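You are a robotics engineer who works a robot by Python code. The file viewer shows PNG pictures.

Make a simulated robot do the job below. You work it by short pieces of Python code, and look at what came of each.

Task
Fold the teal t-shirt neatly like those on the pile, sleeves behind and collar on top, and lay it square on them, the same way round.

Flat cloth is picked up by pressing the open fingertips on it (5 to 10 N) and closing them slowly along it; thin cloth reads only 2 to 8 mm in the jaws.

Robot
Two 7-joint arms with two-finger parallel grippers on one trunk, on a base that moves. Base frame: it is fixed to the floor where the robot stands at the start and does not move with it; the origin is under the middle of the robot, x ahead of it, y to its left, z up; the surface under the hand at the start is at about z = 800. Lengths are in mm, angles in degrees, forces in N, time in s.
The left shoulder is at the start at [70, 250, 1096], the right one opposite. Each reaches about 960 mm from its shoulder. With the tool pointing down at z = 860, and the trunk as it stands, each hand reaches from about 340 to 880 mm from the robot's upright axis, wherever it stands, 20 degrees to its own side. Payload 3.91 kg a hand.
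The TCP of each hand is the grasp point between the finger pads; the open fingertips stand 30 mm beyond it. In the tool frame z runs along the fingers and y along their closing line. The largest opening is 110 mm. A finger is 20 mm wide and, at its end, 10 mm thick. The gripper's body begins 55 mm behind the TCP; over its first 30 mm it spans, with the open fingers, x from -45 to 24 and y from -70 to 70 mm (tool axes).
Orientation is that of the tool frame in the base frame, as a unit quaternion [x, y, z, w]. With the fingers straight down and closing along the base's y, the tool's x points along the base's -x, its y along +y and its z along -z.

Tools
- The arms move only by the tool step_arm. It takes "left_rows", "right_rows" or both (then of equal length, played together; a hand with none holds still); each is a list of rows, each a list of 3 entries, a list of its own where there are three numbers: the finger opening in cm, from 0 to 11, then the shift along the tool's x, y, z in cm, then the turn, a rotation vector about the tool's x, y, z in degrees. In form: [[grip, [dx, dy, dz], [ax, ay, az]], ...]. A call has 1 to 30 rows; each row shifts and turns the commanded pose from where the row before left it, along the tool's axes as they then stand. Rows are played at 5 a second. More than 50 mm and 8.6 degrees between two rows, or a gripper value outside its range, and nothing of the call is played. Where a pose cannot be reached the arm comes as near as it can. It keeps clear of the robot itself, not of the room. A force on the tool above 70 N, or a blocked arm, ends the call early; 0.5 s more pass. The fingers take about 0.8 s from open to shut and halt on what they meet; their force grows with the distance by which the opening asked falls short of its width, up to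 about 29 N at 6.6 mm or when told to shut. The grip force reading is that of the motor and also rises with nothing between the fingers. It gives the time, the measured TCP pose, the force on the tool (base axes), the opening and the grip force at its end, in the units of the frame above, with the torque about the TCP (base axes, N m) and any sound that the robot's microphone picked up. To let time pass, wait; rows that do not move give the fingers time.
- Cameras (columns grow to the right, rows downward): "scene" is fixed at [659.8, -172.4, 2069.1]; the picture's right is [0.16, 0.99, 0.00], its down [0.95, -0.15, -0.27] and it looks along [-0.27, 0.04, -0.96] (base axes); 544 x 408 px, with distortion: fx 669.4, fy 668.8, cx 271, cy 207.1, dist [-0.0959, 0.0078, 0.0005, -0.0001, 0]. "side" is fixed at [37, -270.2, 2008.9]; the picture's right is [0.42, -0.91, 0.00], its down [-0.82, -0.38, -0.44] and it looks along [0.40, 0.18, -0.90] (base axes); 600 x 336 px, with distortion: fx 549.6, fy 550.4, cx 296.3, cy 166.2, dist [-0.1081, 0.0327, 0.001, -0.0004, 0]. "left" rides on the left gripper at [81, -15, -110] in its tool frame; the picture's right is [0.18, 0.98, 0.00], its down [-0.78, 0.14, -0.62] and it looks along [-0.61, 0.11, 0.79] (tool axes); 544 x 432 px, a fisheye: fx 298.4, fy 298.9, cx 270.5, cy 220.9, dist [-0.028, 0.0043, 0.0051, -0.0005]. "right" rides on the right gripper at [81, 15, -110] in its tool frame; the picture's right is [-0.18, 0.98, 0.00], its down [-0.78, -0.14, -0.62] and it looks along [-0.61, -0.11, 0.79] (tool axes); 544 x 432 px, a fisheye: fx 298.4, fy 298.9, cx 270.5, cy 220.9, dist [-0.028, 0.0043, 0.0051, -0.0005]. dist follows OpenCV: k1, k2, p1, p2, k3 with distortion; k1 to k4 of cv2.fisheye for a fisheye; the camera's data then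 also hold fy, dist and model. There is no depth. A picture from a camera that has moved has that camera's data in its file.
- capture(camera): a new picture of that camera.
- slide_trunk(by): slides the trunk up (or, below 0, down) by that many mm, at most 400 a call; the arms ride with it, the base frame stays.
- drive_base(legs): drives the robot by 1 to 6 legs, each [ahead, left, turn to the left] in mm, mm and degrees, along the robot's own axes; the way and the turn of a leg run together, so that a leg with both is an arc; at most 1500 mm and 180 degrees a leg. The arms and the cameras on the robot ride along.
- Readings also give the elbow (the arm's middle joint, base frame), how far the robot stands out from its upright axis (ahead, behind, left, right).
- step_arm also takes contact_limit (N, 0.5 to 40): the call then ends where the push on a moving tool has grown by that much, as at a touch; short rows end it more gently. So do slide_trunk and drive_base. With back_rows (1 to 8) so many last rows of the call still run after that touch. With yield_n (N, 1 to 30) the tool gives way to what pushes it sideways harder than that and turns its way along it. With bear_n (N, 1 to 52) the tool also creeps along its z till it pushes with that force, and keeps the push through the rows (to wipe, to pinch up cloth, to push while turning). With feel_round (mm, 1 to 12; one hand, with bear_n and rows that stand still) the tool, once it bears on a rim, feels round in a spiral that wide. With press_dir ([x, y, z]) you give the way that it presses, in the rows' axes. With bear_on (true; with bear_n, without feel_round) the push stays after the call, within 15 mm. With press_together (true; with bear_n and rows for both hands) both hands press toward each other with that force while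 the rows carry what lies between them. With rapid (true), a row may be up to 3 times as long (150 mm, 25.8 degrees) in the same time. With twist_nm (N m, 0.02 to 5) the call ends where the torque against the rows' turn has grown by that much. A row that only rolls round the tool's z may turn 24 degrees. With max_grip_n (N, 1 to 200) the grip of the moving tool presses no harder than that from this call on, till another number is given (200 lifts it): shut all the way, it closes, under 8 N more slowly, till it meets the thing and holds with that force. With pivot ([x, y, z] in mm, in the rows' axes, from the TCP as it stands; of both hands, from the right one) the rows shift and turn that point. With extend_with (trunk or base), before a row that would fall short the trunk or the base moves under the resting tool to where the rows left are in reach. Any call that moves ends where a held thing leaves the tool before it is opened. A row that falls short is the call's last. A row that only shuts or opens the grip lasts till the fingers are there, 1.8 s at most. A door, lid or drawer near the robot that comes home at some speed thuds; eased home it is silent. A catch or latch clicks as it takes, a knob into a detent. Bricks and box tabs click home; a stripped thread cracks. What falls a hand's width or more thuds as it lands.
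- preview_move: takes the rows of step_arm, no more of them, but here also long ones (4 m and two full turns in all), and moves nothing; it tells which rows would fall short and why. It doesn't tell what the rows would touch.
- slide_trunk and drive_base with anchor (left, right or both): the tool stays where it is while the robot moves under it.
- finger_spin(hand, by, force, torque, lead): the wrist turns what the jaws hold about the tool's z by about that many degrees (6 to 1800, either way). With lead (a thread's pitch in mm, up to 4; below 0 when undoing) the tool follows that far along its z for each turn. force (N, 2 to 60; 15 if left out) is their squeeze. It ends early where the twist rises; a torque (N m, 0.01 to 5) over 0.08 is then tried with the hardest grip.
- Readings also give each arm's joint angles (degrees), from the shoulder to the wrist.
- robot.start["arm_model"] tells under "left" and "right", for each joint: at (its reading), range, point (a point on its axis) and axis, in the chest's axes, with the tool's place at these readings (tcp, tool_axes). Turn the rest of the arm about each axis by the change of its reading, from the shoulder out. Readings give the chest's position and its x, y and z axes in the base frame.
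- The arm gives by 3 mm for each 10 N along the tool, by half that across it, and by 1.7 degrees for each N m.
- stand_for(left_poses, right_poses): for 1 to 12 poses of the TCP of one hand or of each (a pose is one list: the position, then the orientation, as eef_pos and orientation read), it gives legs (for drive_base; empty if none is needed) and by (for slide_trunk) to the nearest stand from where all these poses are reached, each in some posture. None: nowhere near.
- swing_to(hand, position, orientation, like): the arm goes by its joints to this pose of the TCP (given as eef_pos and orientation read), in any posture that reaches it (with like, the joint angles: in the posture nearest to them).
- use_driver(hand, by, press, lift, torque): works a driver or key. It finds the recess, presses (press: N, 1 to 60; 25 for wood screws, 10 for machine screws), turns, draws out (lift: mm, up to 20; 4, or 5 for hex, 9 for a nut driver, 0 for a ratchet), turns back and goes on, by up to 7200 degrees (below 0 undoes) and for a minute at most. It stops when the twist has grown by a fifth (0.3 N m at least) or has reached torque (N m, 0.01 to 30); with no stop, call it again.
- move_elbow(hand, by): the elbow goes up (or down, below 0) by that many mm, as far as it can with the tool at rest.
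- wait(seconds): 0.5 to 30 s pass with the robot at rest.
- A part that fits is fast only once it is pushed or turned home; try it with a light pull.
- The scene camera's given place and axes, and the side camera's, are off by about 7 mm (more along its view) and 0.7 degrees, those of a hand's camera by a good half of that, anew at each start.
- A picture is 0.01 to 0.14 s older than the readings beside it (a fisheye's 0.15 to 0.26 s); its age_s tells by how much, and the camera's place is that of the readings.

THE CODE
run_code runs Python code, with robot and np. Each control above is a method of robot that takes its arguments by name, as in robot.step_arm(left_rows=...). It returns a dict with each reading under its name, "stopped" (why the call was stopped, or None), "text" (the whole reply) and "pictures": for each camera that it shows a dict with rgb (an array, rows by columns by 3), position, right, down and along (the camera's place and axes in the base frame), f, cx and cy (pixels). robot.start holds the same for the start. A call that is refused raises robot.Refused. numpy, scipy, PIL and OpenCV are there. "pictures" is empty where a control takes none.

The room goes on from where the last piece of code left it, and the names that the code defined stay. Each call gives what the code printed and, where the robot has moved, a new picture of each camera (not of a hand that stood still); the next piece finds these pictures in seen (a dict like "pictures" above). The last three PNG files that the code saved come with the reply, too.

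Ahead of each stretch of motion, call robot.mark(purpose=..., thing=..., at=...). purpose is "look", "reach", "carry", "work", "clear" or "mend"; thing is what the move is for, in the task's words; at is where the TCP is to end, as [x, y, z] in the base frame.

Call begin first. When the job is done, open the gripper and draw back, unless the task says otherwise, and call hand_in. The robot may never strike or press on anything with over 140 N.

Request:
begin()

```text
The code runs in /workdir/runs/start0.
time: 0.0
left_eef_pos: [636.7, 70.9, 1114.2]
left_orientation: [-0.001, 1.0, 0.0, 0.004]
left_ft_force: [0.0, 0.0, 0.0]
left_ft_torque: [0.0, 0.0, 0.0]
left_gripper_width: 110.0
left_grasp_force: 0.1
left_joint angles: [113.0, 20.6, -93.8, 77.8, 109.7, -98.3, 58.0]
left_elbow: [422.0, 372.0, 1244.0]
right_eef_pos: [435.8, -367.8, 1034.0]
right_orientation: [0.003, 1.0, -0.002, -0.004]
right_ft_force: [0.0, 0.0, 0.0]
right_ft_torque: [0.0, 0.0, 0.0]
right_gripper_width: 110.0
right_grasp_force: 0.1
right_joint angles: [127.1, 73.6, -109.7, 123.1, -72.8, 98.3, -130.8]
right_elbow: [178.0, -629.1, 1169.0]
trunk travel left (down, up): [-531.0, 409.0]
robot x, y, heading: [-1.5, 1.1, -0.1]
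stands out: [690.0, 290.0, 440.0, 710.0]
chest position: [4.1, -1.4, 1095.6]
chest axes: [[1.0, 0.0, -0.0036], [0.0, 1.0, 0.0012], [0.0036, -0.0012, 1.0]]
at 0 s; pictures: scene, right, left, side
```

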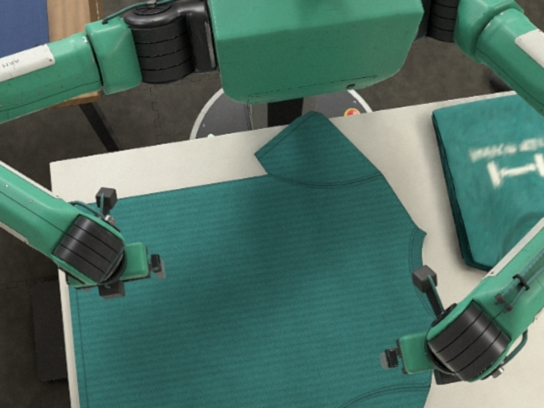

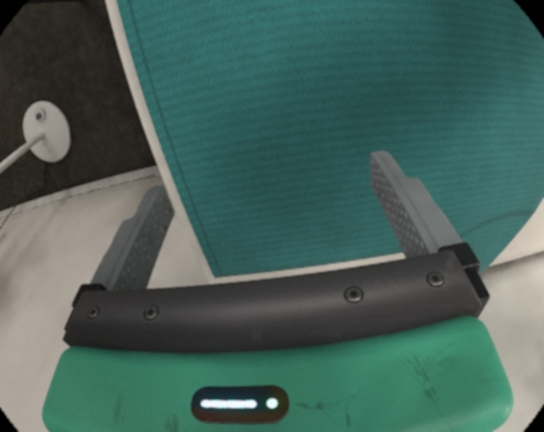

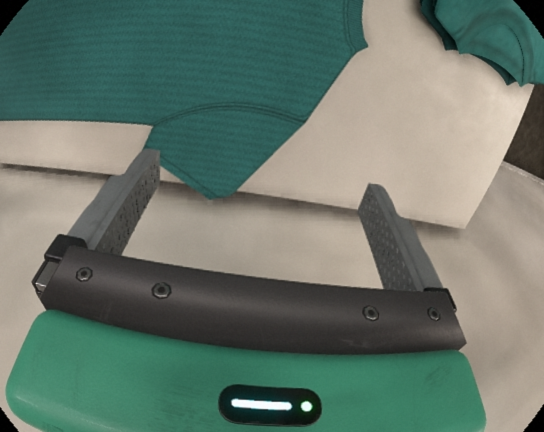

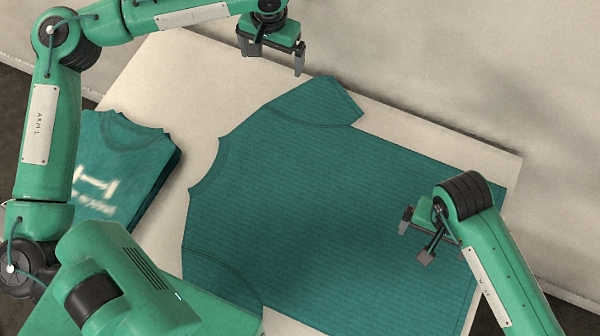

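```python
import cv2, json
from PIL import Image
print(robot.start.keys())
for k,p in robot.start['pictures'].items():
    print(k,{a:(b if a!='rgb' else b.shape) for a,b in p.items()})
print(robot.start['arm_model'])
def proj(p,P):
    P=np.asarray(P,float).reshape(-1,3)
    R=np.array([p['right'],p['down'],p['along']],float)
    c=(P-np.array(p['position']))@R.T
    d=np.array(p['dist'],float)
    fx=p['f'];fy=p.get('fy',fx)
    if 'fish' in str(p.get('model','')):
        r=np.hypot(c[:,0],c[:,1]);th=np.arctan2(r,c[:,2])
        td=th*(1+d[0]*th**2+d[1]*th**4+d[2]*th**6+d[3]*th**8)
        s=td/np.maximum(r,1e-9)
        return np.stack([fx*c[:,0]*s+p['cx'],fy*c[:,1]*s+p['cy']],1)
    x=c[:,0]/c[:,2];y=c[:,1]/c[:,2];r2=x*x+y*y
    k=1+d[0]*r2+d[1]*r2**2+d[4]*r2**3
    xd=x*k+2*d[2]*x*y+d[3]*(r2+2*x*x);yd=y*k+d[2]*(r2+2*y*y)+2*d[3]*x*y
    out=np.stack([fx*xd+p['cx'],fy*yd+p['cy']],1)
    out[(r2>1.2)|(c[:,2]<0)]=-1000
    return out
def ray(p,uv):
    uv=np.asarray(uv,float).reshape(-1,1,2)
    K=np.array([[p['f'],0,p['cx']],[0,p.get('fy',p['f']),p['cy']],[0,0,1]])
    d=np.array(p['dist'],float)
    if 'fish' in str(p.get('model','')):
        n=cv2.fisheye.undistortPoints(uv,K,d[:4].reshape(4,1))
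    else: n=cv2.undistortPoints(uv,K,d)
    n=n.reshape(-1,2);v=np.c_[n,np.ones(len(n))]
    R=np.array([p['right'],p['down'],p['along']],float)
    return v@R
def back(p,uv,z=800):
    v=ray(p,uv);o=np.array(p['position'],float)
    return o+v*((z-o[2])/v[:,2])[:,None]
def ortho(p,z=800,x0=100,x1=1150,y0=-600,y1=750,s=1.0,grid=True,step=100):
    # up = +x , left = +y
    xs=np.arange(x1,x0,-1/s);ys=np.arange(y1,y0,-1/s)
    X,Y=np.meshgrid(xs,ys,indexing='ij')
    uv=proj(p,np.stack([X.ravel(),Y.ravel(),np.full(X.size,z)],1)).astype(np.float32)
    im=cv2.remap(np.ascontiguousarray(p['rgb']),uv[:,0].reshape(X.shape),uv[:,1].reshape(X.shape),cv2.INTER_CUBIC)
    if grid:
        ov=im.copy()
        for x in range(int(np.ceil(x0/step))*step,int(x1),step):
            r=int(round((x1-x)*s));cv2.line(ov,(0,r),(im.shape[1],r),(255,255,0),1)
        for y in range(int(np.ceil(y0/step))*step,int(y1),step):
            c=int(round((y1-y)*s));cv2.line(ov,(c,0),(c,im.shape[0]),(255,255,0),1)
        im=cv2.addWeighted(im,0.72,ov,0.28,0)
        for x in range(int(np.ceil(x0/step))*step,int(x1),step):
            r=int(round((x1-x)*s));cv2.putText(im,str(x),(2,r-2),0,0.45,(255,60,60),1)
        for y in range(int(np.ceil(y0/step))*step,int(y1),step):
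            c=int(round((y1-y)*s));cv2.putText(im,str(y),(c+2,12),0,0.45,(255,60,60),1)
    return im
def save(im,n): Image.fromarray(im).save(n)
S0=robot.start['pictures']
save(ortho(S0['scene']),'o_scene.png')
save(ortho(S0['side']),'o_side.png')
save(ortho(S0['left']),'o_left.png')
```

```text
dict_keys(['stopped', 'text', 'time', 'left_eef_pos', 'left_orientation', 'left_ft_force', 'left_ft_torque', 'left_gripper_width', 'left_grasp_force', 'left_joint angles', 'left_elbow', 'right_eef_pos', 'right_orientation', 'right_ft_force', 'right_ft_torque', 'right_gripper_width', 'right_grasp_force', 'right_joint angles', 'right_elbow', 'trunk travel left (down, up)', 'robot x, y, heading', 'stands out', 'chest position', 'chest axes', 'pictures', 'arm_model'])
scene {'position': array([ 659.8, -172.4, 2069.1]), 'right': array([0.1612, 0.9869, 0.    ]), 'down': array([ 0.9492, -0.155 , -0.2739]), 'along': array([-0.2703,  0.0441, -0.9618]), 'f': 669.4, 'cx': 271.0, 'cy': 207.1, 'fy': 668.8, 'dist': array([-0.0959,  0.0078,  0.0005, -0.0001,  0.    ]), 'model': 'radial', 'age_s': 0.032, 'rgb': (408, 544, 3)}
right {'position': array([ 355.8, -351.6, 1145.6]), 'right': array([ 0.1821,  0.9832, -0.0058]), 'down': array([ 0.7794, -0.1407,  0.6105]), 'along': array([ 0.5995, -0.1157, -0.792 ]), 'f': 298.4, 'cx': 270.5, 'cy': 220.9, 'fy': 298.9, 'dist': array([-0.028 ,  0.0043,  0.0051, -0.0005]), 'model': 'fisheye', 'age_s': 0.233, 'rgb': (432, 544, 3)}
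left {'position': array([ 555.3,   56.2, 1224.4]), 'right': array([-0.1798,  0.9837, -0.0018]), 'down': array([0.7703, 0.1419, 0.6218]), 'along': array([ 0.6119,  0.1104, -0.7832]), 'f': 298.4, 'cx': 270.5, 'cy': 220.9, 'fy': 298.9, 'dist': array([-0.028 ,  0.0043,  0.0051, -0.0005]), 'model': 'fisheye', 'age_s': 0.208, 'rgb': (432, 544, 3)}
side {'position': array([  37. , -270.2, 2008.9]), 'right': array([ 0.418 , -0.9085,  0.    ]), 'down': array([-0.8158, -0.3753, -0.4399]), 'along': array([ 0.3997,  0.1839, -0.898 ]), 'f': 549.6, 'cx': 296.3, 'cy': 166.2, 'fy': 550.4, 'dist': array([-0.1081,  0.0327,  0.001 , -0.0004,  0.    ]), 'model': 'radial', 'age_s': 0.023, 'rgb': (336, 600, 3)}
{'left': {'at': [113.03, 20.59, -93.84, 77.84, 109.73, -98.28, 58.04], 'range': [[-66.0, 170.0], [-23.0, 147.0], [-147.0, 147.0], [2.0, 144.0], [-164.0, 164.0], [-115.0, 115.0], [-172.0, 172.0]], 'point': [[66.0, 175.8, 0.4], [66.0, 251.4, 0.3], [169.2, 293.6, 44.5], [417.1, 373.6, 149.4], [494.3, 285.1, 174.5], [625.7, 74.0, 213.2], [626.5, 73.9, 158.2]], 'axis': [[0.0, -1.0, 0.0012], [-0.3945, 0.0011, 0.9189], [-0.8602, -0.3522, -0.3688], [0.372, 0.0615, -0.9262], [-0.5223, 0.8387, -0.154], [-0.8479, -0.5301, -0.0112], [-0.0149, 0.0026, 0.9999]], 'slides': [False, False, False, False, False, False, False], 'tcp': [628.5, 73.6, 23.3], 'tool_axes': [[-0.9999, -0.0009, -0.0149], [-0.0009, 1.0, -0.0026], [0.0149, -0.0026, -0.9999]]}, 'right': {'at': [127.08, 73.64, -109.69, 123.15, -72.82, 98.34, -130.8], 'range': [[-66.0, 170.0], [-23.0, 147.0], [-147.0, 147.0], [2.0, 144.0], [-164.0, 164.0], [-115.0, 115.0], [-172.0, 172.0]], 'point': [[66.0, -173.0, 0.8], [66.0, -248.6, 0.9], [92.9, -363.8, 21.5], [174.1, -627.1, 75.2], [264.9, -551.8, 97.6], [428.5, -363.9, 132.8], [428.5, -364.3, 77.8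]], 'axis': [[0.0, -1.0, 0.0012], [0.6058, -0.001, -0.7956], [0.2241, -0.9593, 0.1718], [-0.3132, 0.096, 0.9448], [0.6502, 0.7468, 0.1396], [-0.7539, 0.657, -0.004], [-0.0006, -0.0068, -1.0]], 'slides': [False, False, False, False, False, False, False], 'tcp': [428.4, -365.2, -57.2], 'tool_axes': [[-1.0, 0.0047, 0.0006], [0.0047, 1.0, -0.0068], [-0.0006, -0.0068, -1.0]]}}
at 0 s; pictures: o_scene.png, o_side.png, o_left.png
```

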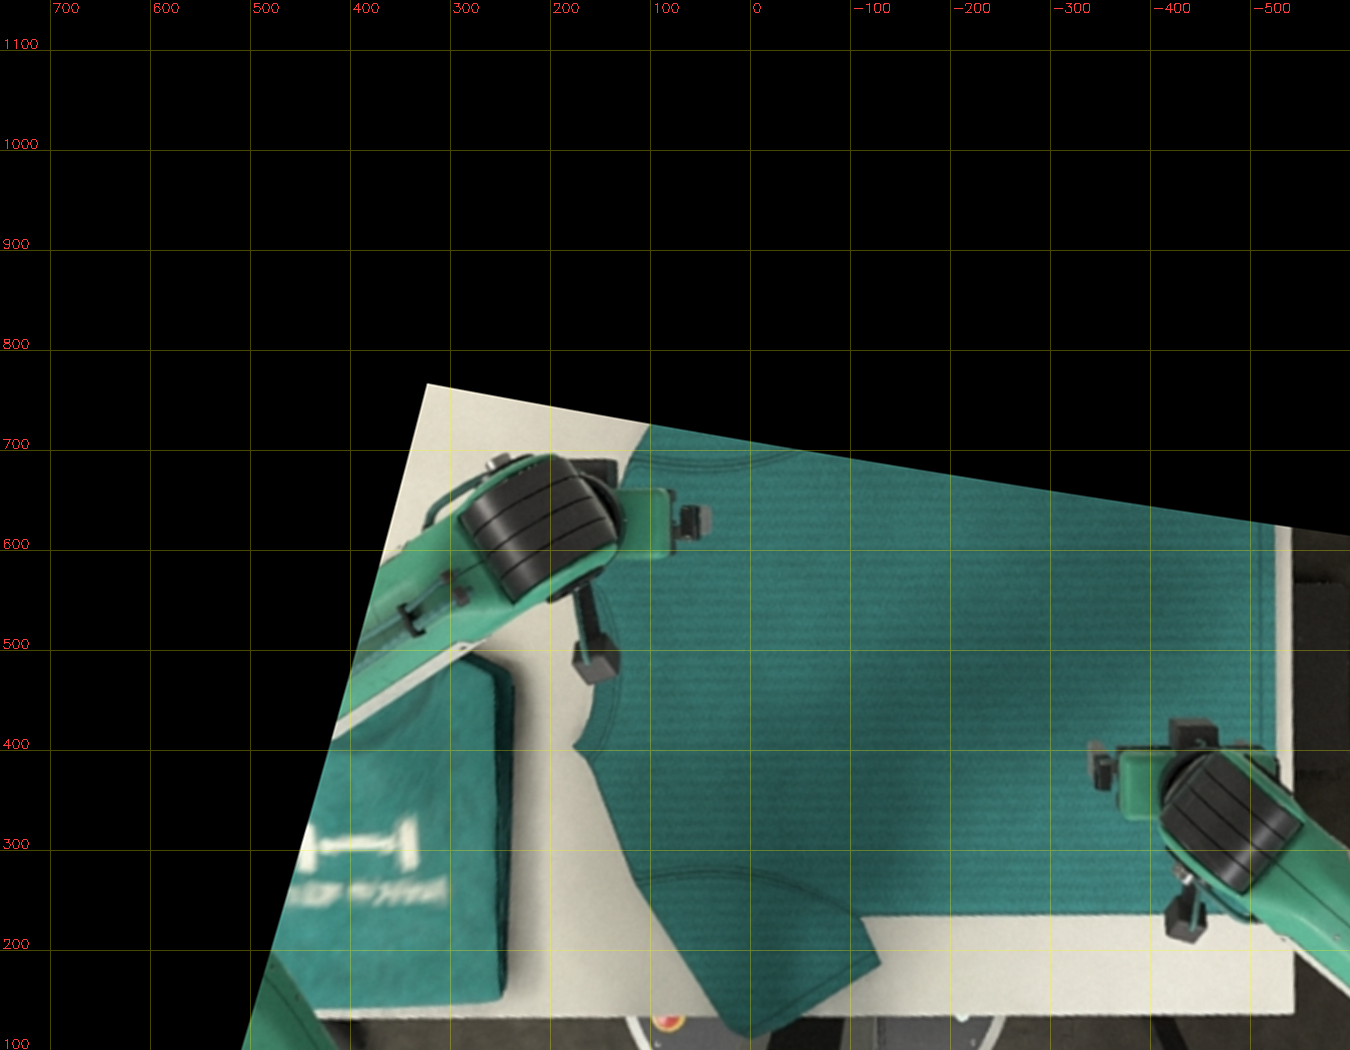

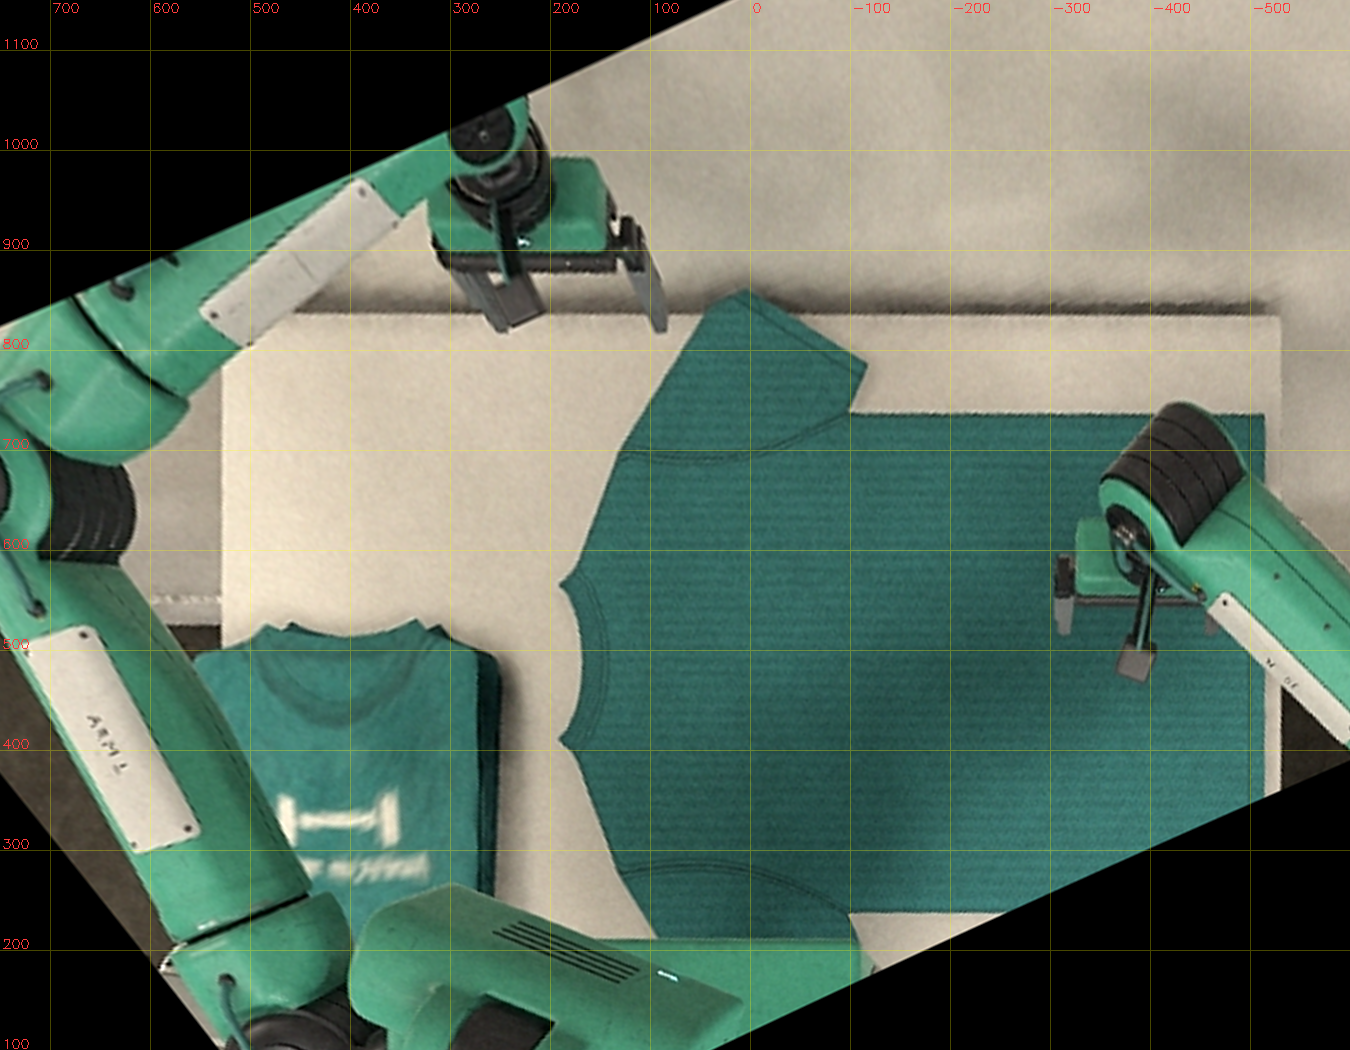

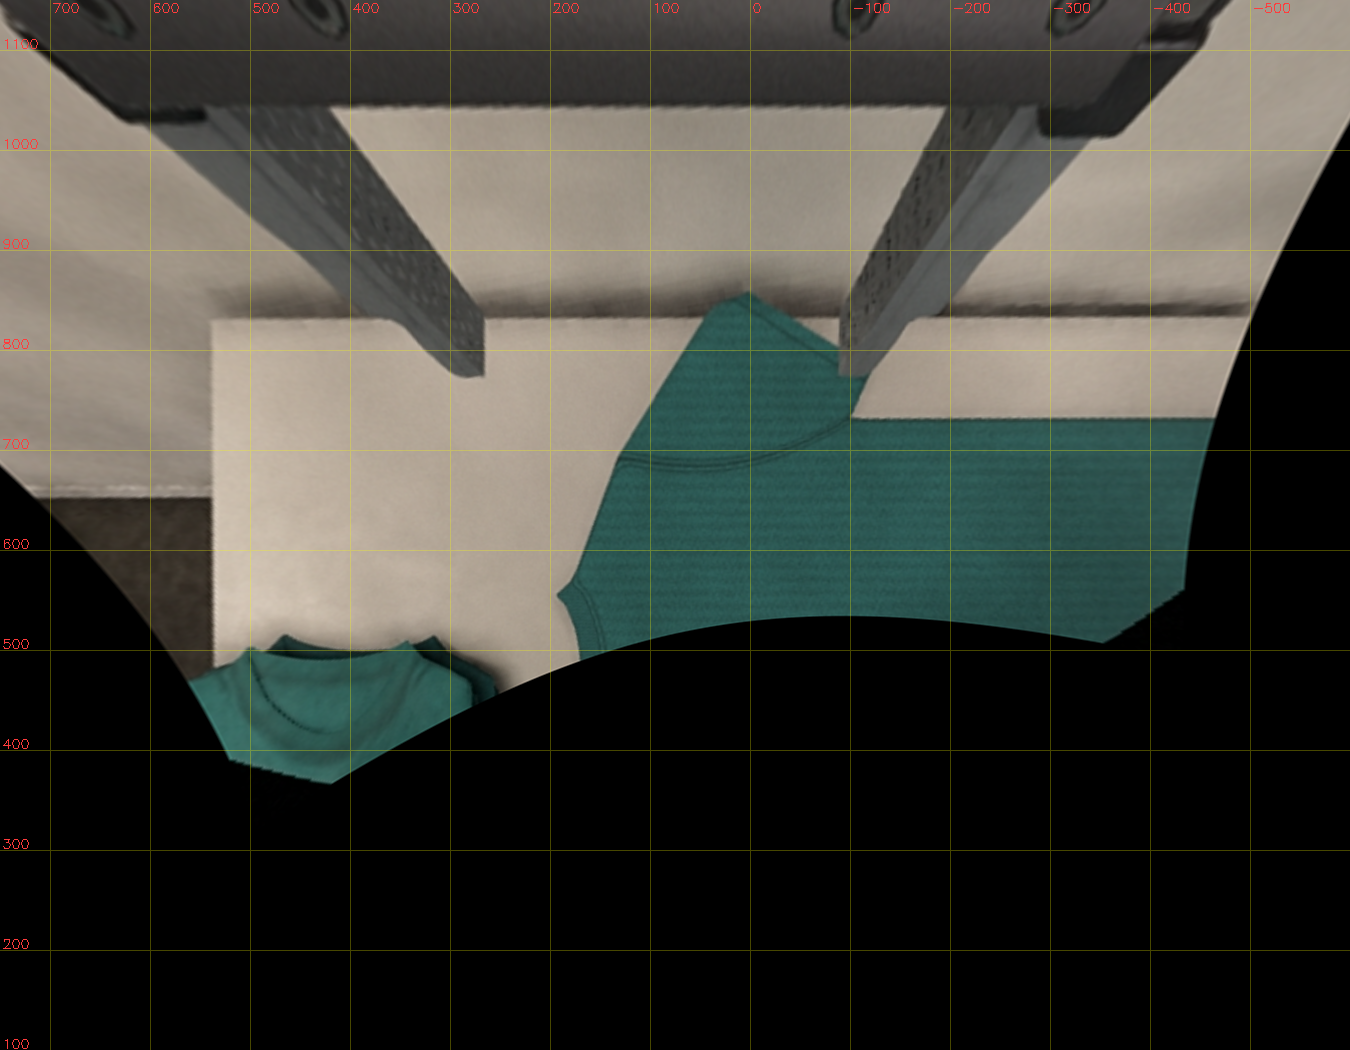

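```python
import datetime
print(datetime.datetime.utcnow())
def crop(p,u0,v0,u1,v1,k,gamma=1.0):
    im=p['rgb'][v0:v1,u0:u1].astype(np.float32)/255
    im=(im**gamma*255).astype(np.uint8)
    im=cv2.resize(im,None,fx=k,fy=k,interpolation=cv2.INTER_CUBIC)
    for u in range((u0//20+1)*20,u1,20):
        c=int((u-u0+0.5)*k);cv2.line(im,(c,0),(c,8),(255,0,0),1);cv2.putText(im,str(u),(c-12,20),0,0.4,(255,0,0),1)
    for v in range((v0//20+1)*20,v1,20):
        r=int((v-v0+0.5)*k);cv2.line(im,(0,r),(8,r),(255,0,0),1);cv2.putText(im,str(v),(10,r+4),0,0.4,(255,0,0),1)
    return im
def avg(cam,n=6):
    ps=[robot.capture(camera=cam)['pictures'][cam] for i in range(n)]
    p=dict(ps[-1]);p['rgb']=np.mean([q['rgb'].astype(float) for q in ps],0).astype(np.uint8);return p
A0={c:avg(c,4) for c in ['scene','side','left','right']}
save(crop(A0['scene'],400,70,544,290,5,0.7),'a.png')
save(crop(A0['side'],50,90,240,260,6,0.7),'b.png')
save(ortho(A0['right']),'c.png')
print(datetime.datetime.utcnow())
```

```text
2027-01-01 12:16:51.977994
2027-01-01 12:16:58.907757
at 0 s; pictures: a.png, b.png, c.png
```

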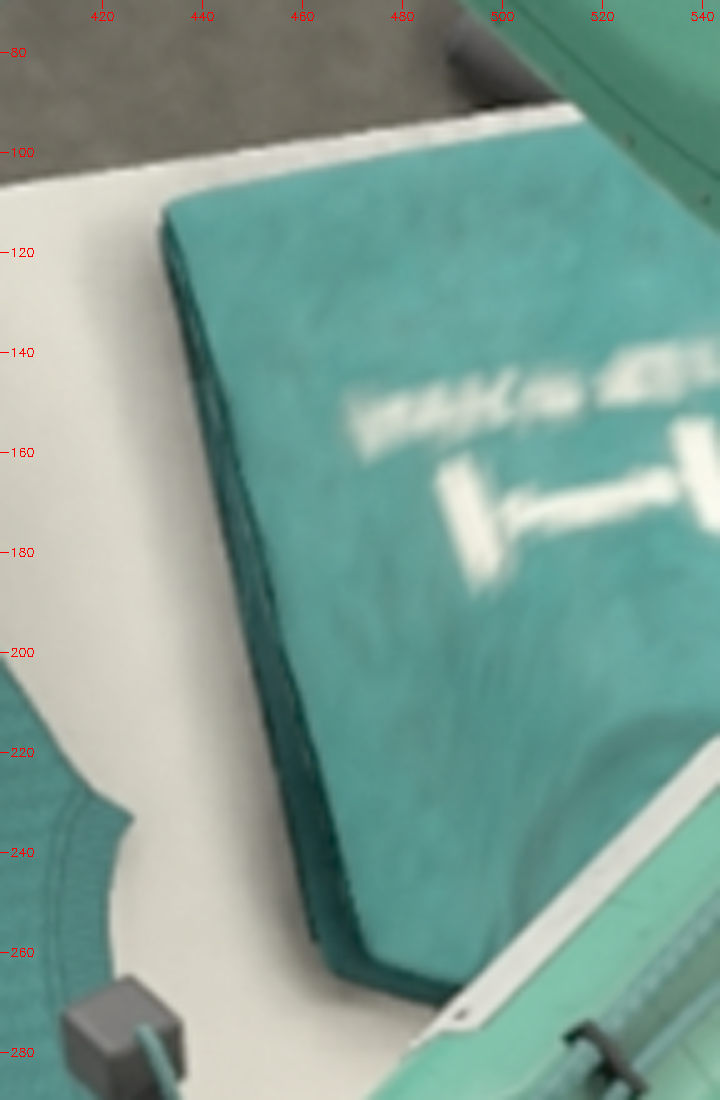

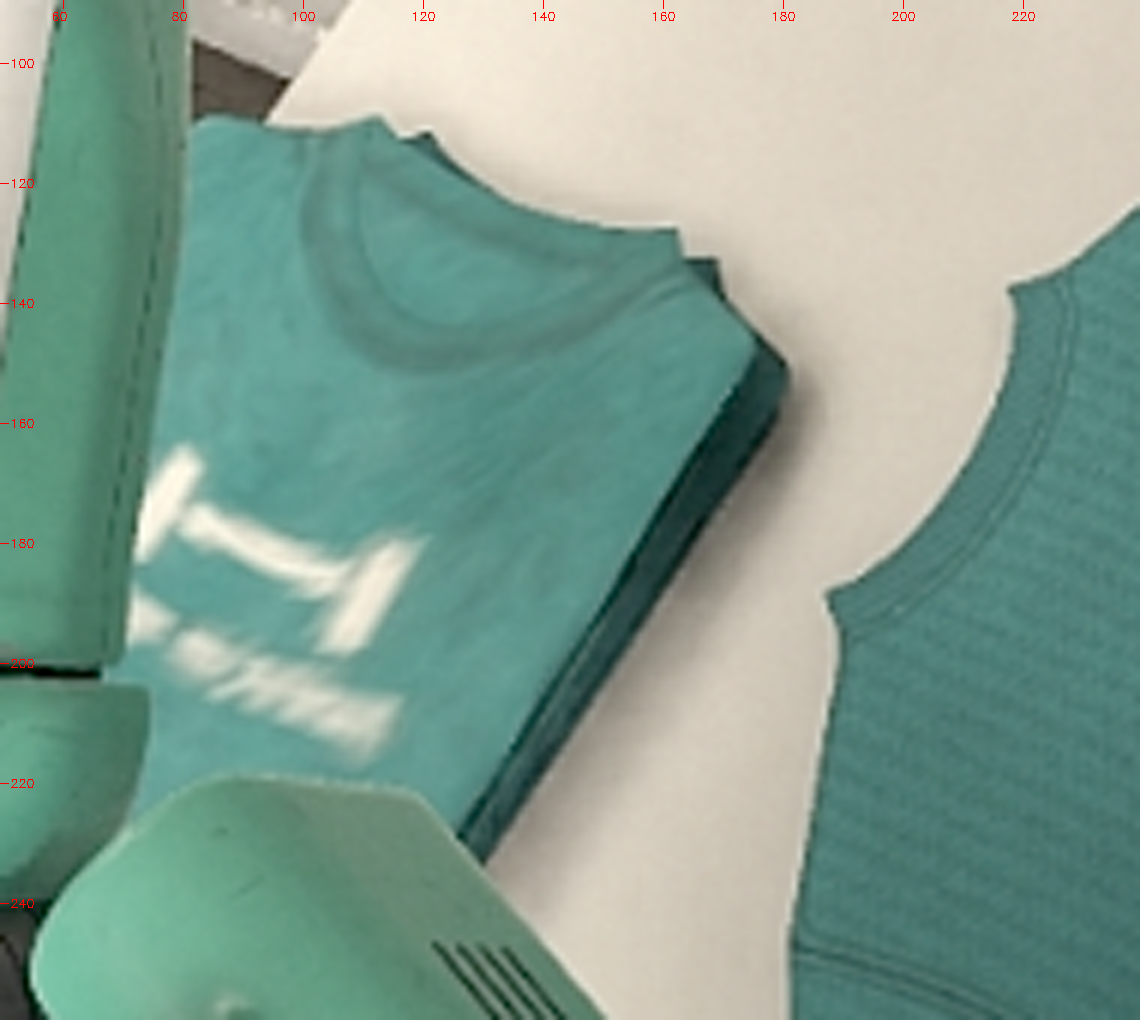

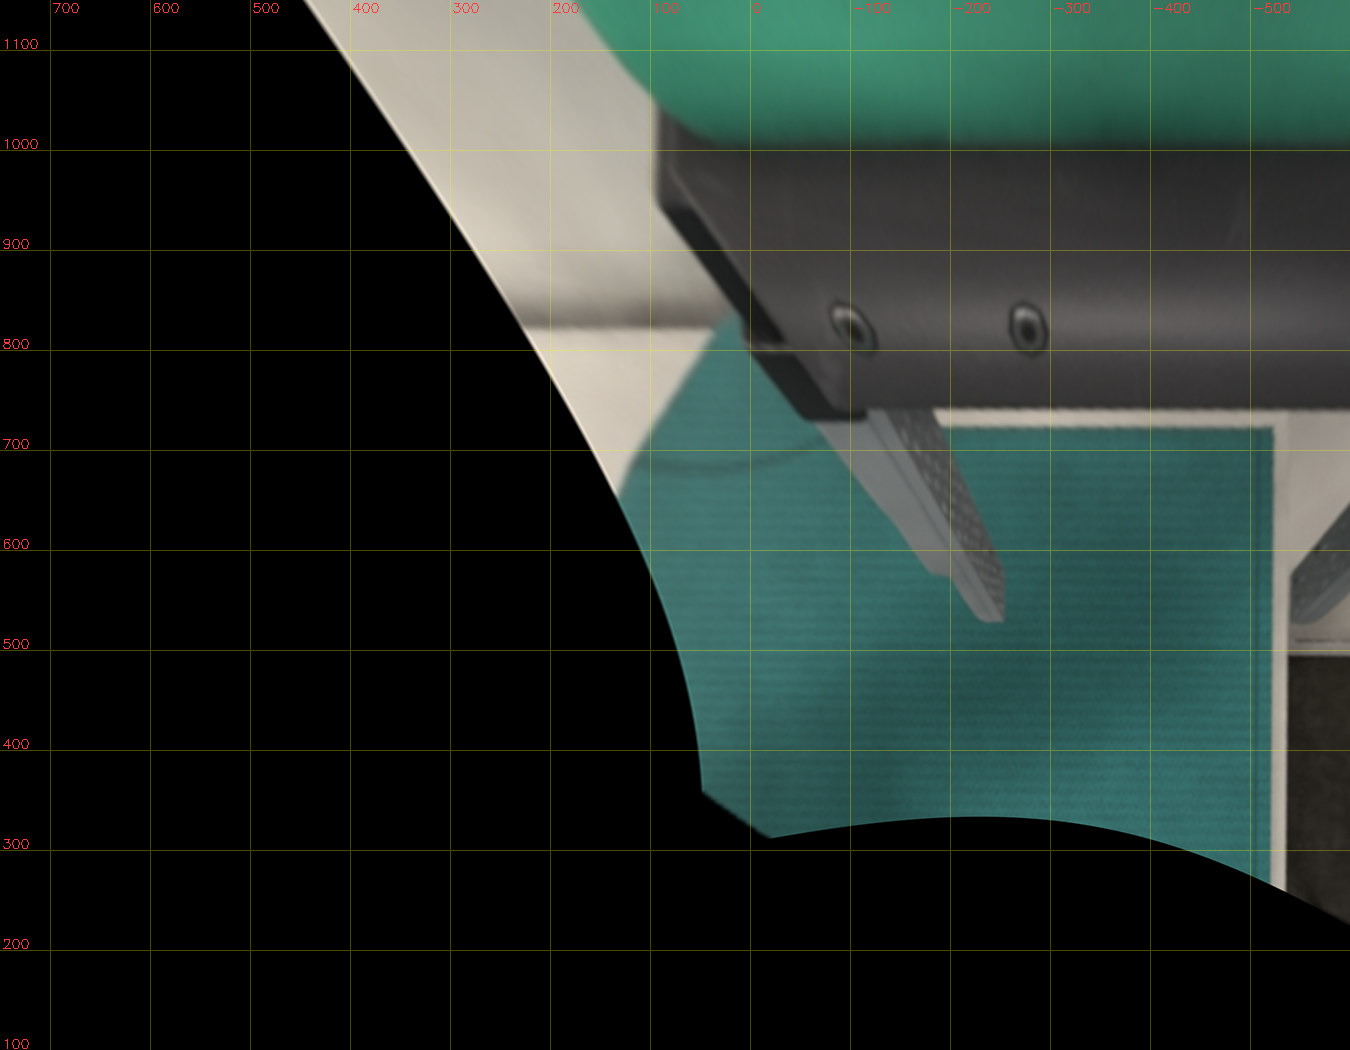

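```python
save(crop(A0['left'],330,0,544,130,6,0.7),'a.png')
save(crop(A0['side'],150,10,540,336,3,0.8),'b.png')
save(crop(A0['scene'],30,80,460,408,3,0.8),'c.png')
```

```text
at 0 s; pictures: a.png, b.png, c.png
```

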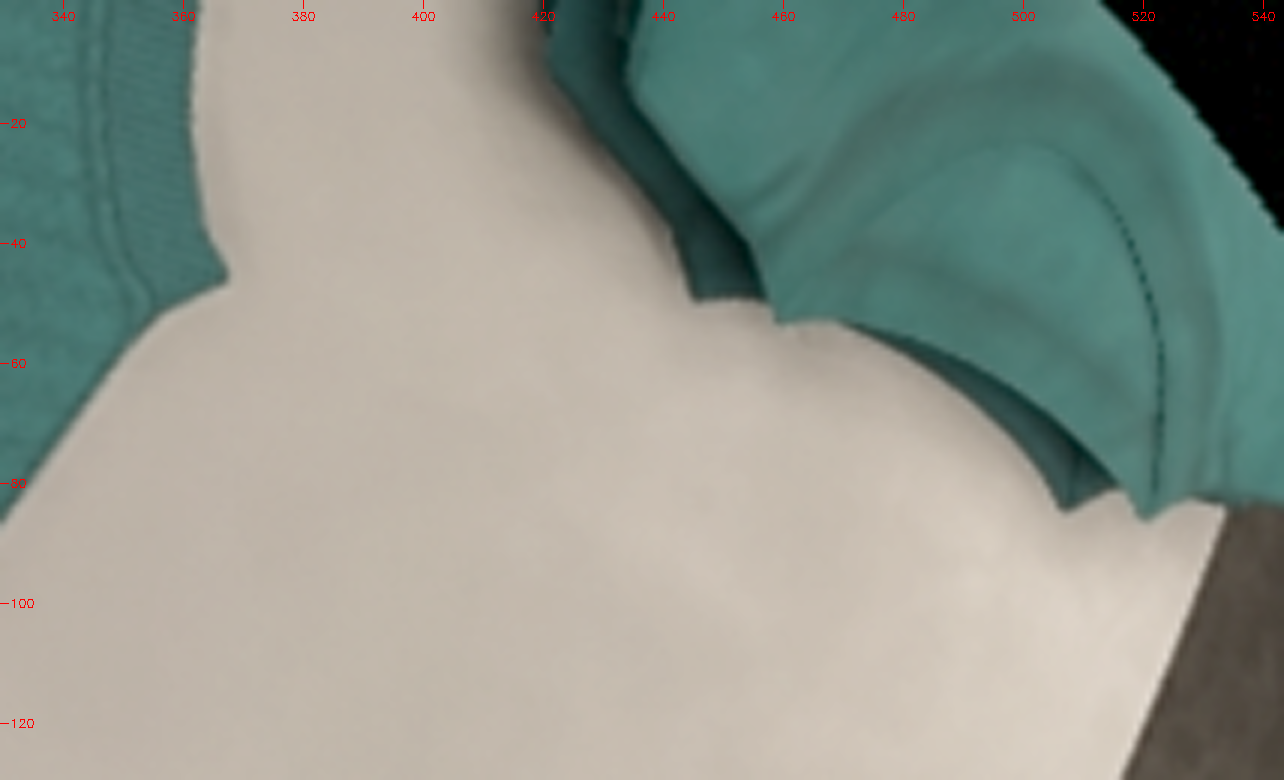

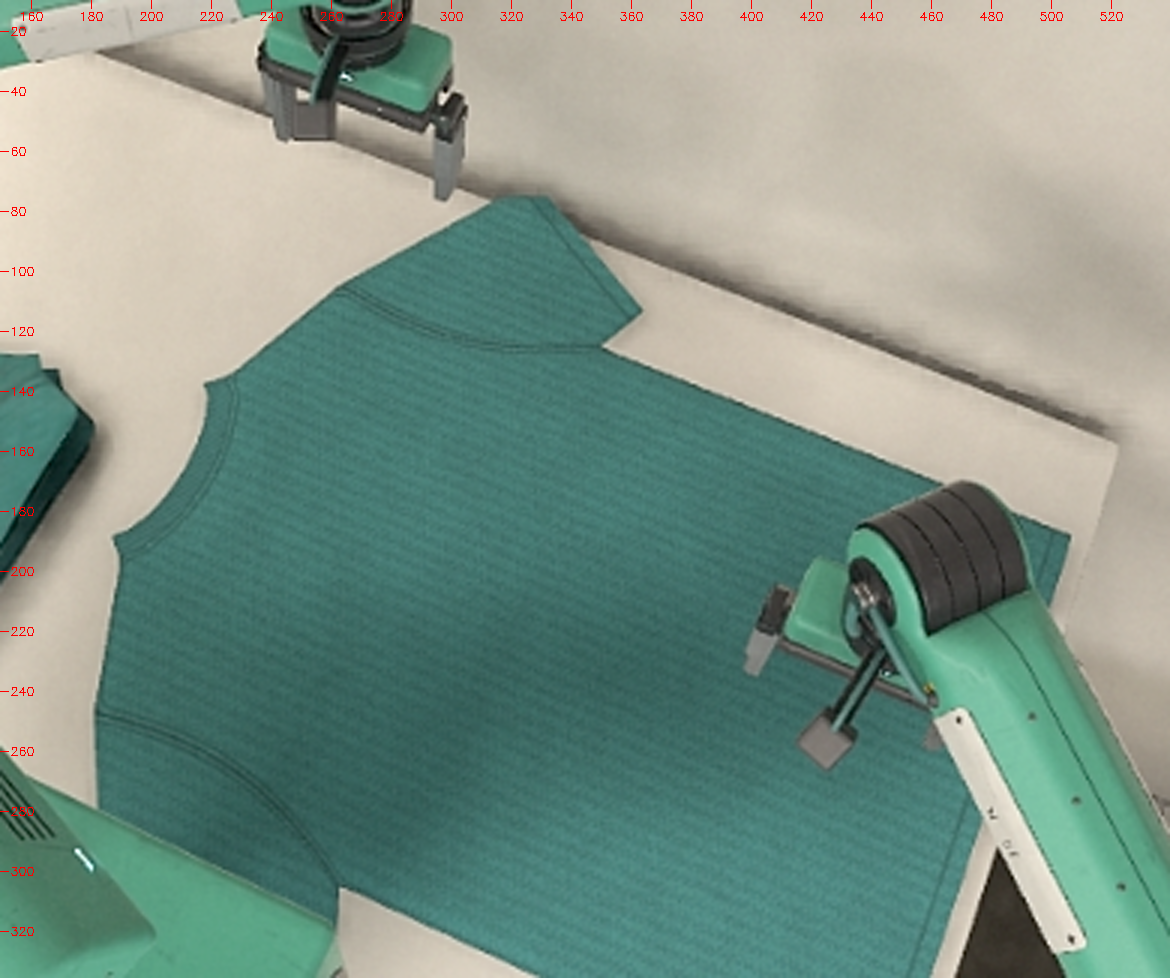

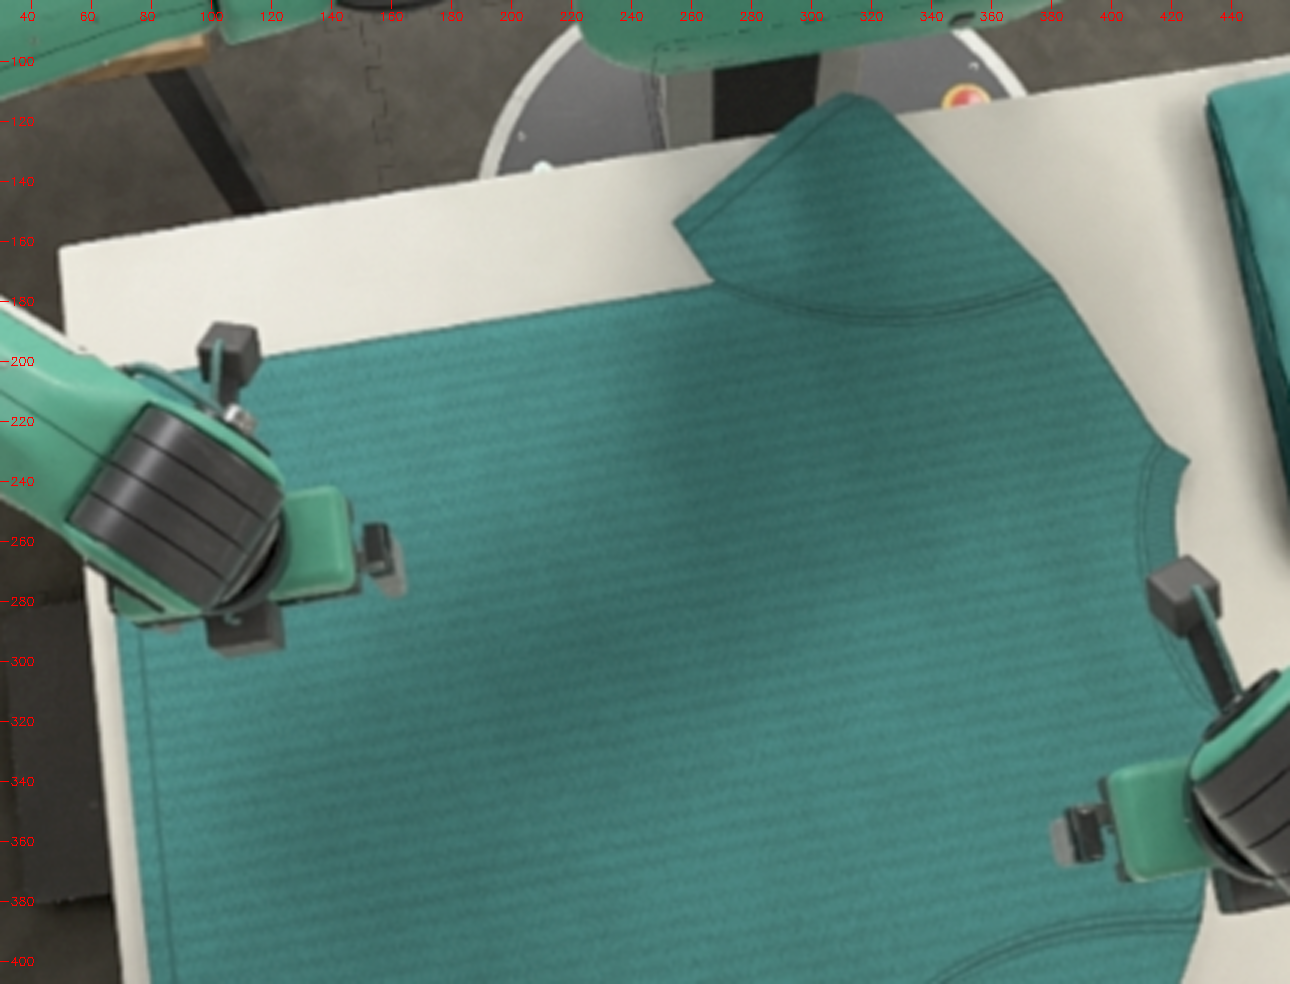

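```python
from scipy.optimize import least_squares
from scipy.spatial.transform import Rotation as Rot
obs={
'colF':{'side':(217.8,137.2),'left':(367.7,46.3)},
'colN':{'side':(187.5,188.5),'scene':(426.5,232.8)},
'shF':{'side':(262.2,105.5),'scene':(429.8,386.2),'left':(305.5,122)},
'shN':{'side':(181.5,245.5),'scene':(381.5,172.5)},
'apF':{'side':(350.2,125.2),'left':(151.5,125.3)},
'apN':{'side':(262.8,305.2),'scene':(267.8,173.8)},
'hemF':{'side':(506.5,187.8),'right':(215,277)},
'slN':{'scene':(253.8,153.2)},'slF':{'side':(363.8,113.2)},
'tFR':{'side':(522.2,157.2)},'tNR':{'scene':(49.2,162.2)},'tFL':{'left':(466,229)},
'P_tcR':{'side':(162.5,127.7),'left':(459,53.2)},
'P_tcL':{'side':(112.5,109),'left':(520.5,86.2)},
'P_bcR':{'side':(168.8,132.7),'left':(445.3,49.7)},
'P_bcL':{'side':(121.2,111.5),'left':(507.2,84.8)},
'P_shR':{'side':(175.3,146.5),'scene':(473.1,259.9),'left':(434,15)},
'P_print':{'side':(111.2,188.7),'scene':(495.1,173.9)},
}
st=robot.start
def tp(h,v,st): return np.array(st[h+'_eef_pos'])+Rot.from_quat(st[h+'_orientation']).apply(v)
known=[(tp('left',[0,-60,29],st),'side',(296.8,75.5)),(tp('right',[0,60,29],st),'side',(399.8,233.2)),
       (tp('right',[0,63,29],st),'scene',(163.5,270)),(tp('left',[0,-63,29],st),'scene',(381.5,360))]
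cams=['scene','side','left','right']
def corr(p,d):
    q=dict(p);R=Rot.from_rotvec(np.radians(d[3:]))
    q['position']=np.array(p['position'])+d[:3]
    for k in ['right','down','along']: q[k]=R.apply(p[k])
    return q
names=list(obs)
def res(x):
    C={c:corr(A0[c],x[6*i:6*i+6]) for i,c in enumerate(cams)}
    r=[]
    for i,c in enumerate(cams):
        s=1 if i<2 else 0.7
        r+=list(x[6*i:6*i+3]/(5*s))+list(x[6*i+3:6*i+6]/(0.5*s))
    zt=x[24];r.append((zt-800)/5)
    P=x[25:].reshape(-1,3)
    for n,p in zip(names,P):
        for c,uv in obs[n].items(): r+=list((proj(C[c],p)[0]-uv)/0.7)
        if n[0]!='P': r.append((p[2]-zt-(0 if n[0]=='t' else 3))/0.5)
    for p,c,uv in known: r+=list((proj(C[c],p)[0]-uv)/2.0)
    r.append((P[names.index('tFR'),0]-P[names.index('tFL'),0])/2)
    r.append((P[names.index('tFR'),1]-P[names.index('tNR'),1])/2)
    return np.array(r)
x0=np.r_[np.zeros(24),800,np.concatenate([back(A0[list(obs[n])[0]],list(obs[n].values())[0])[0] for n in names])]
sol=least_squares(res,x0);x=sol.x
np.set_printoptions(precision=1,suppress=True,linewidth=150)
print(sol.cost,x[:24].reshape(4,6),x[24])
for n,p in zip(names,x[25:].reshape(-1,3)):print(n,p)
CORR={c:x[6*i:6*i+6] for i,c in enumerate(cams)}
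for p,c,uv in known: print(proj(corr(A0[c],CORR[c]),p),uv)
def fix(c,p): return corr(p,CORR[c]) if c in('scene','side') else p
a=ortho(fix('scene',A0['scene']),z=828,x0=100,x1=600,y0=150,y1=600,s=1.5,step=50)
b=ortho(fix('side',A0['side']),z=828,x0=100,x1=600,y0=150,y1=600,s=1.5,step=50)
save(np.hstack([a,b]),'a.png')
```

```text
15.543679231610607 [[ 0.4  3.9  2.9  0.3  0.  -0.3]
 [-2.2  0.1  5.1 -0.   0.2  0. ]
 [ 1.5 -1.1 -2.2  0.  -0.1 -0. ]
 [ 3.5  3.5  2.1  0.1 -0.3  0.3]] 801.5588101760889
colF [558.4 190.5 804.6]
colN [405.7 190.6 804.5]
shF [692.4 131.2 804.5]
shN [271.6 130.4 804.7]
apF [ 731.6 -100.2  804.6]
apN [232.7 -96.8 804.4]
hemF [ 729.2 -514.1  804.5]
slN [ 186.5 -116.4  804.6]
slF [ 779.2 -117.7  804.6]
tFR [ 831.1 -529.1  801.6]
tNR [ 134.7 -529.4  801.6]
tFL [831.  541.3 801.6]
P_tcR [515.  319.9 830.4]
P_tcL [508.8 466.9 830. ]
P_bcR [517.8 308.5 809. ]
P_bcL [518.8 452.4 812. ]
P_shR [479.6 258.6 837.7]
P_print [318.6 344.7 835.3]
[[295.  73.]] (296.8, 75.5)
[[400.9 232.3]] (399.8, 233.2)
[[161.2 270.5]] (163.5, 270)
[[384.5 359.6]] (381.5, 360)
at 0 s; pictures: a.png
```

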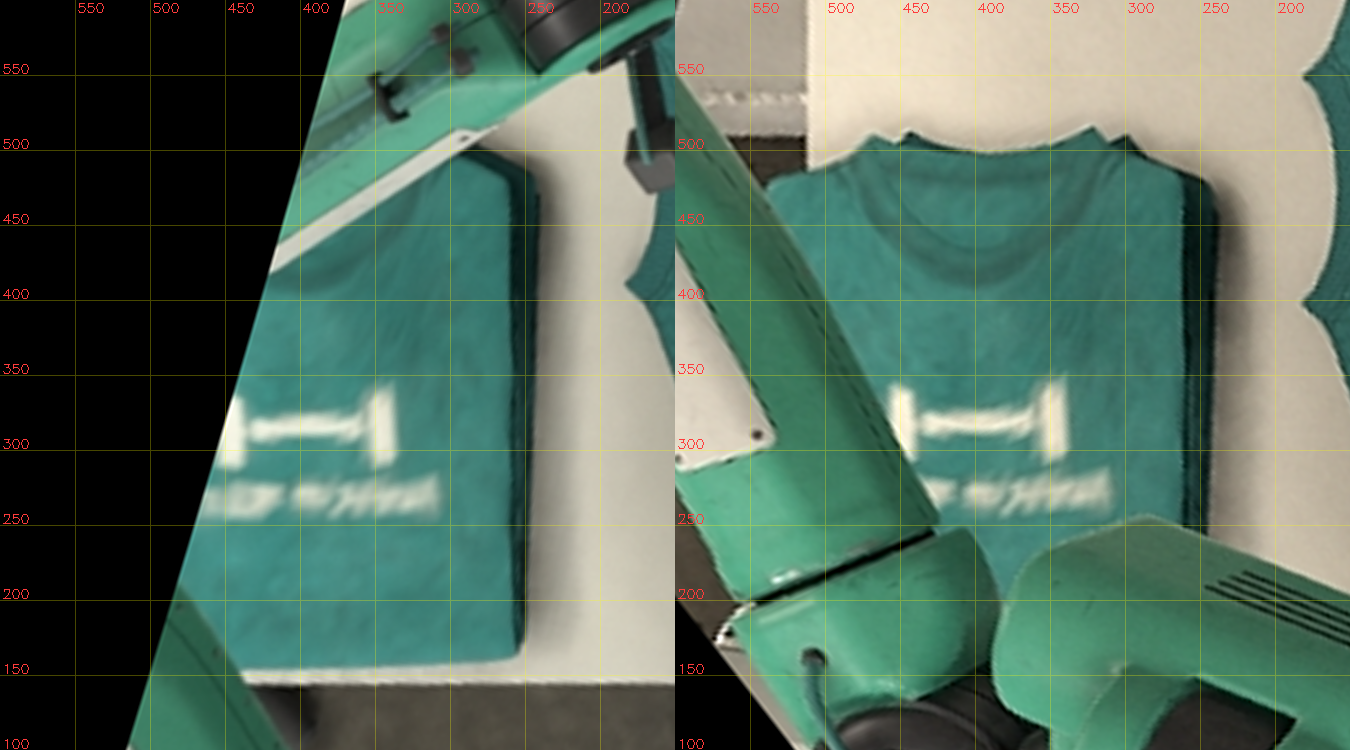

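```python
RD=Rot.from_quat([0,1,0,0])
def ori(yaw=0,tilt=0,roll=0):
    return Rot.from_euler('z',yaw,degrees=True)*Rot.from_euler('y',-tilt,degrees=True)*Rot.from_euler('x',roll,degrees=True)*RD
ST=dict(robot.start)
def upd(r):
    for k,v in r.items():
        if k not in('pictures',): ST[k]=v
    return r
def pose(h): return np.array(ST[h+'_eef_pos'],float),Rot.from_quat(ST[h+'_orientation'])
def tip(h): p,R=pose(h);return p+R.apply([0,0,30])
def tcp_of(t,R): return np.array(t,float)-R.apply([0,0,30])
def rows_from(start,poses,grips):
    p,R=start;rows=[]
    if np.isscalar(grips): grips=[grips]*len(poses)
    for (q,Q),g in zip(poses,grips):
        d=R.inv().apply(q-p)/10;w=np.degrees((R.inv()*Q).as_rotvec())
        rows.append([round(float(g),2),[float(a) for a in d],[float(a) for a in w]]);p,R=q,Q
    return rows
def ease(n,a=0.25):
    t=(np.arange(n)+0.5)/n
    v=np.minimum(1,np.minimum(t,1-t)/a);v=0.15+0.85*np.sin(v*np.pi/2)
    return np.cumsum(v)/v.sum()
def bez(P,s):
    P=[np.array(p,float) for p in P]
    def f(t):
        Q=P
        while len(Q)>1: Q=[(1-t)*a+t*b for a,b in zip(Q[:-1],Q[1:])]
        return Q[0]
    T=np.linspace(0,1,200);X=np.array([f(t) for t in T]);L=np.r_[0,np.cumsum(np.linalg.norm(np.diff(X,axis=0),axis=1))]
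    if L[-1]<1e-6: return np.repeat(X[:1],len(s),0)
    return np.stack([np.interp(np.array(s)*L[-1],L,X[:,i]) for i in range(3)],1)
def slerp(A,B,t): return A*Rot.from_rotvec((A.inv()*B).as_rotvec()*t)
def go(h,ctrl,Rend,n,g0,g1,rfrac=0.9,start=None):
    # ctrl: fingertip control points after the present one
    p,R=start or pose(h);s=ease(n);T=bez([p+R.apply([0,0,30])]+list(ctrl),s)
    Rs=[slerp(R,Rend,min(1,t/rfrac)) for t in s]
    return rows_from((p,R),[(tcp_of(t,Q),Q) for t,Q in zip(T,Rs)],[g0+(g1-g0)*min(1,t/0.7) for t in s])
def mx(rows): return max(np.linalg.norm(r[1]) for r in rows)*10,max(np.linalg.norm(r[2]) for r in rows)
def show(r=None):
    if r is not None: upd(r);print('stopped:',r['stopped'],'t',r.get('time'))
    for h in('left','right'):
        print(h,'tip',tip(h),'z',pose(h)[1].apply([0,0,1])*100,'F',ST[h+'_ft_force'],'w',ST[h+'_gripper_width'],'gf',ST[h+'_grasp_force'],'\n   q',ST[h+'_joint angles'],'elb',ST[h+'_elbow'])
    print('base',ST['robot x, y, heading'],'chest',ST['chest position'])
# wall foot
for c,uvs in {'side':[(85,97),(95,102),(545,278),(595,305)],'right':[(100,189),(20,211)],'left':[(510,170),(540,182)]}.items():
    print(c,back(corr(A0[c],CORR[c]),uvs,0))
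a=ortho(fix('scene',A0['scene']),z=0,x0=-700,x1=900,y0=-1100,y1=1100,s=0.55,step=200)
save(a,'a.png')
save(crop(A0['right'],0,80,220,300,4,0.7),'b.png')
L=go('left',[(740,30,1000),(795,0,900),(803,0,820)],ori(0,22),14,11,5)
Rr=go('right',[(640,-450,980),(716,-478,900),(716,-478,820)],ori(0,0),14,11,5)
print(mx(L),mx(Rr))
r=robot.preview_move(left_rows=L,right_rows=Rr);print(r)
```

```text
side [[  842.7  1132.6     0. ]
 [  839.4  1075.9     0. ]
 [  891.5  -914.      0. ]
 [  868.5 -1119.      0. ]]
right [[  884.8 -1328.2     0. ]
 [  877.2 -2086.2     0. ]]
left [[ 878.  1555.8    0. ]
 [ 865.3 1930.4    0. ]]
(np.float64(27.666273416176047), np.float64(2.016491790811048)) (np.float64(32.2969191275875), np.float64(0.05776424853613717))
{'stopped': None, 'text': 'every row is in reach', 'every row is in reach': '', 'pictures': {}}
at 0 s; pictures: scene, side, a.png, b.png
```

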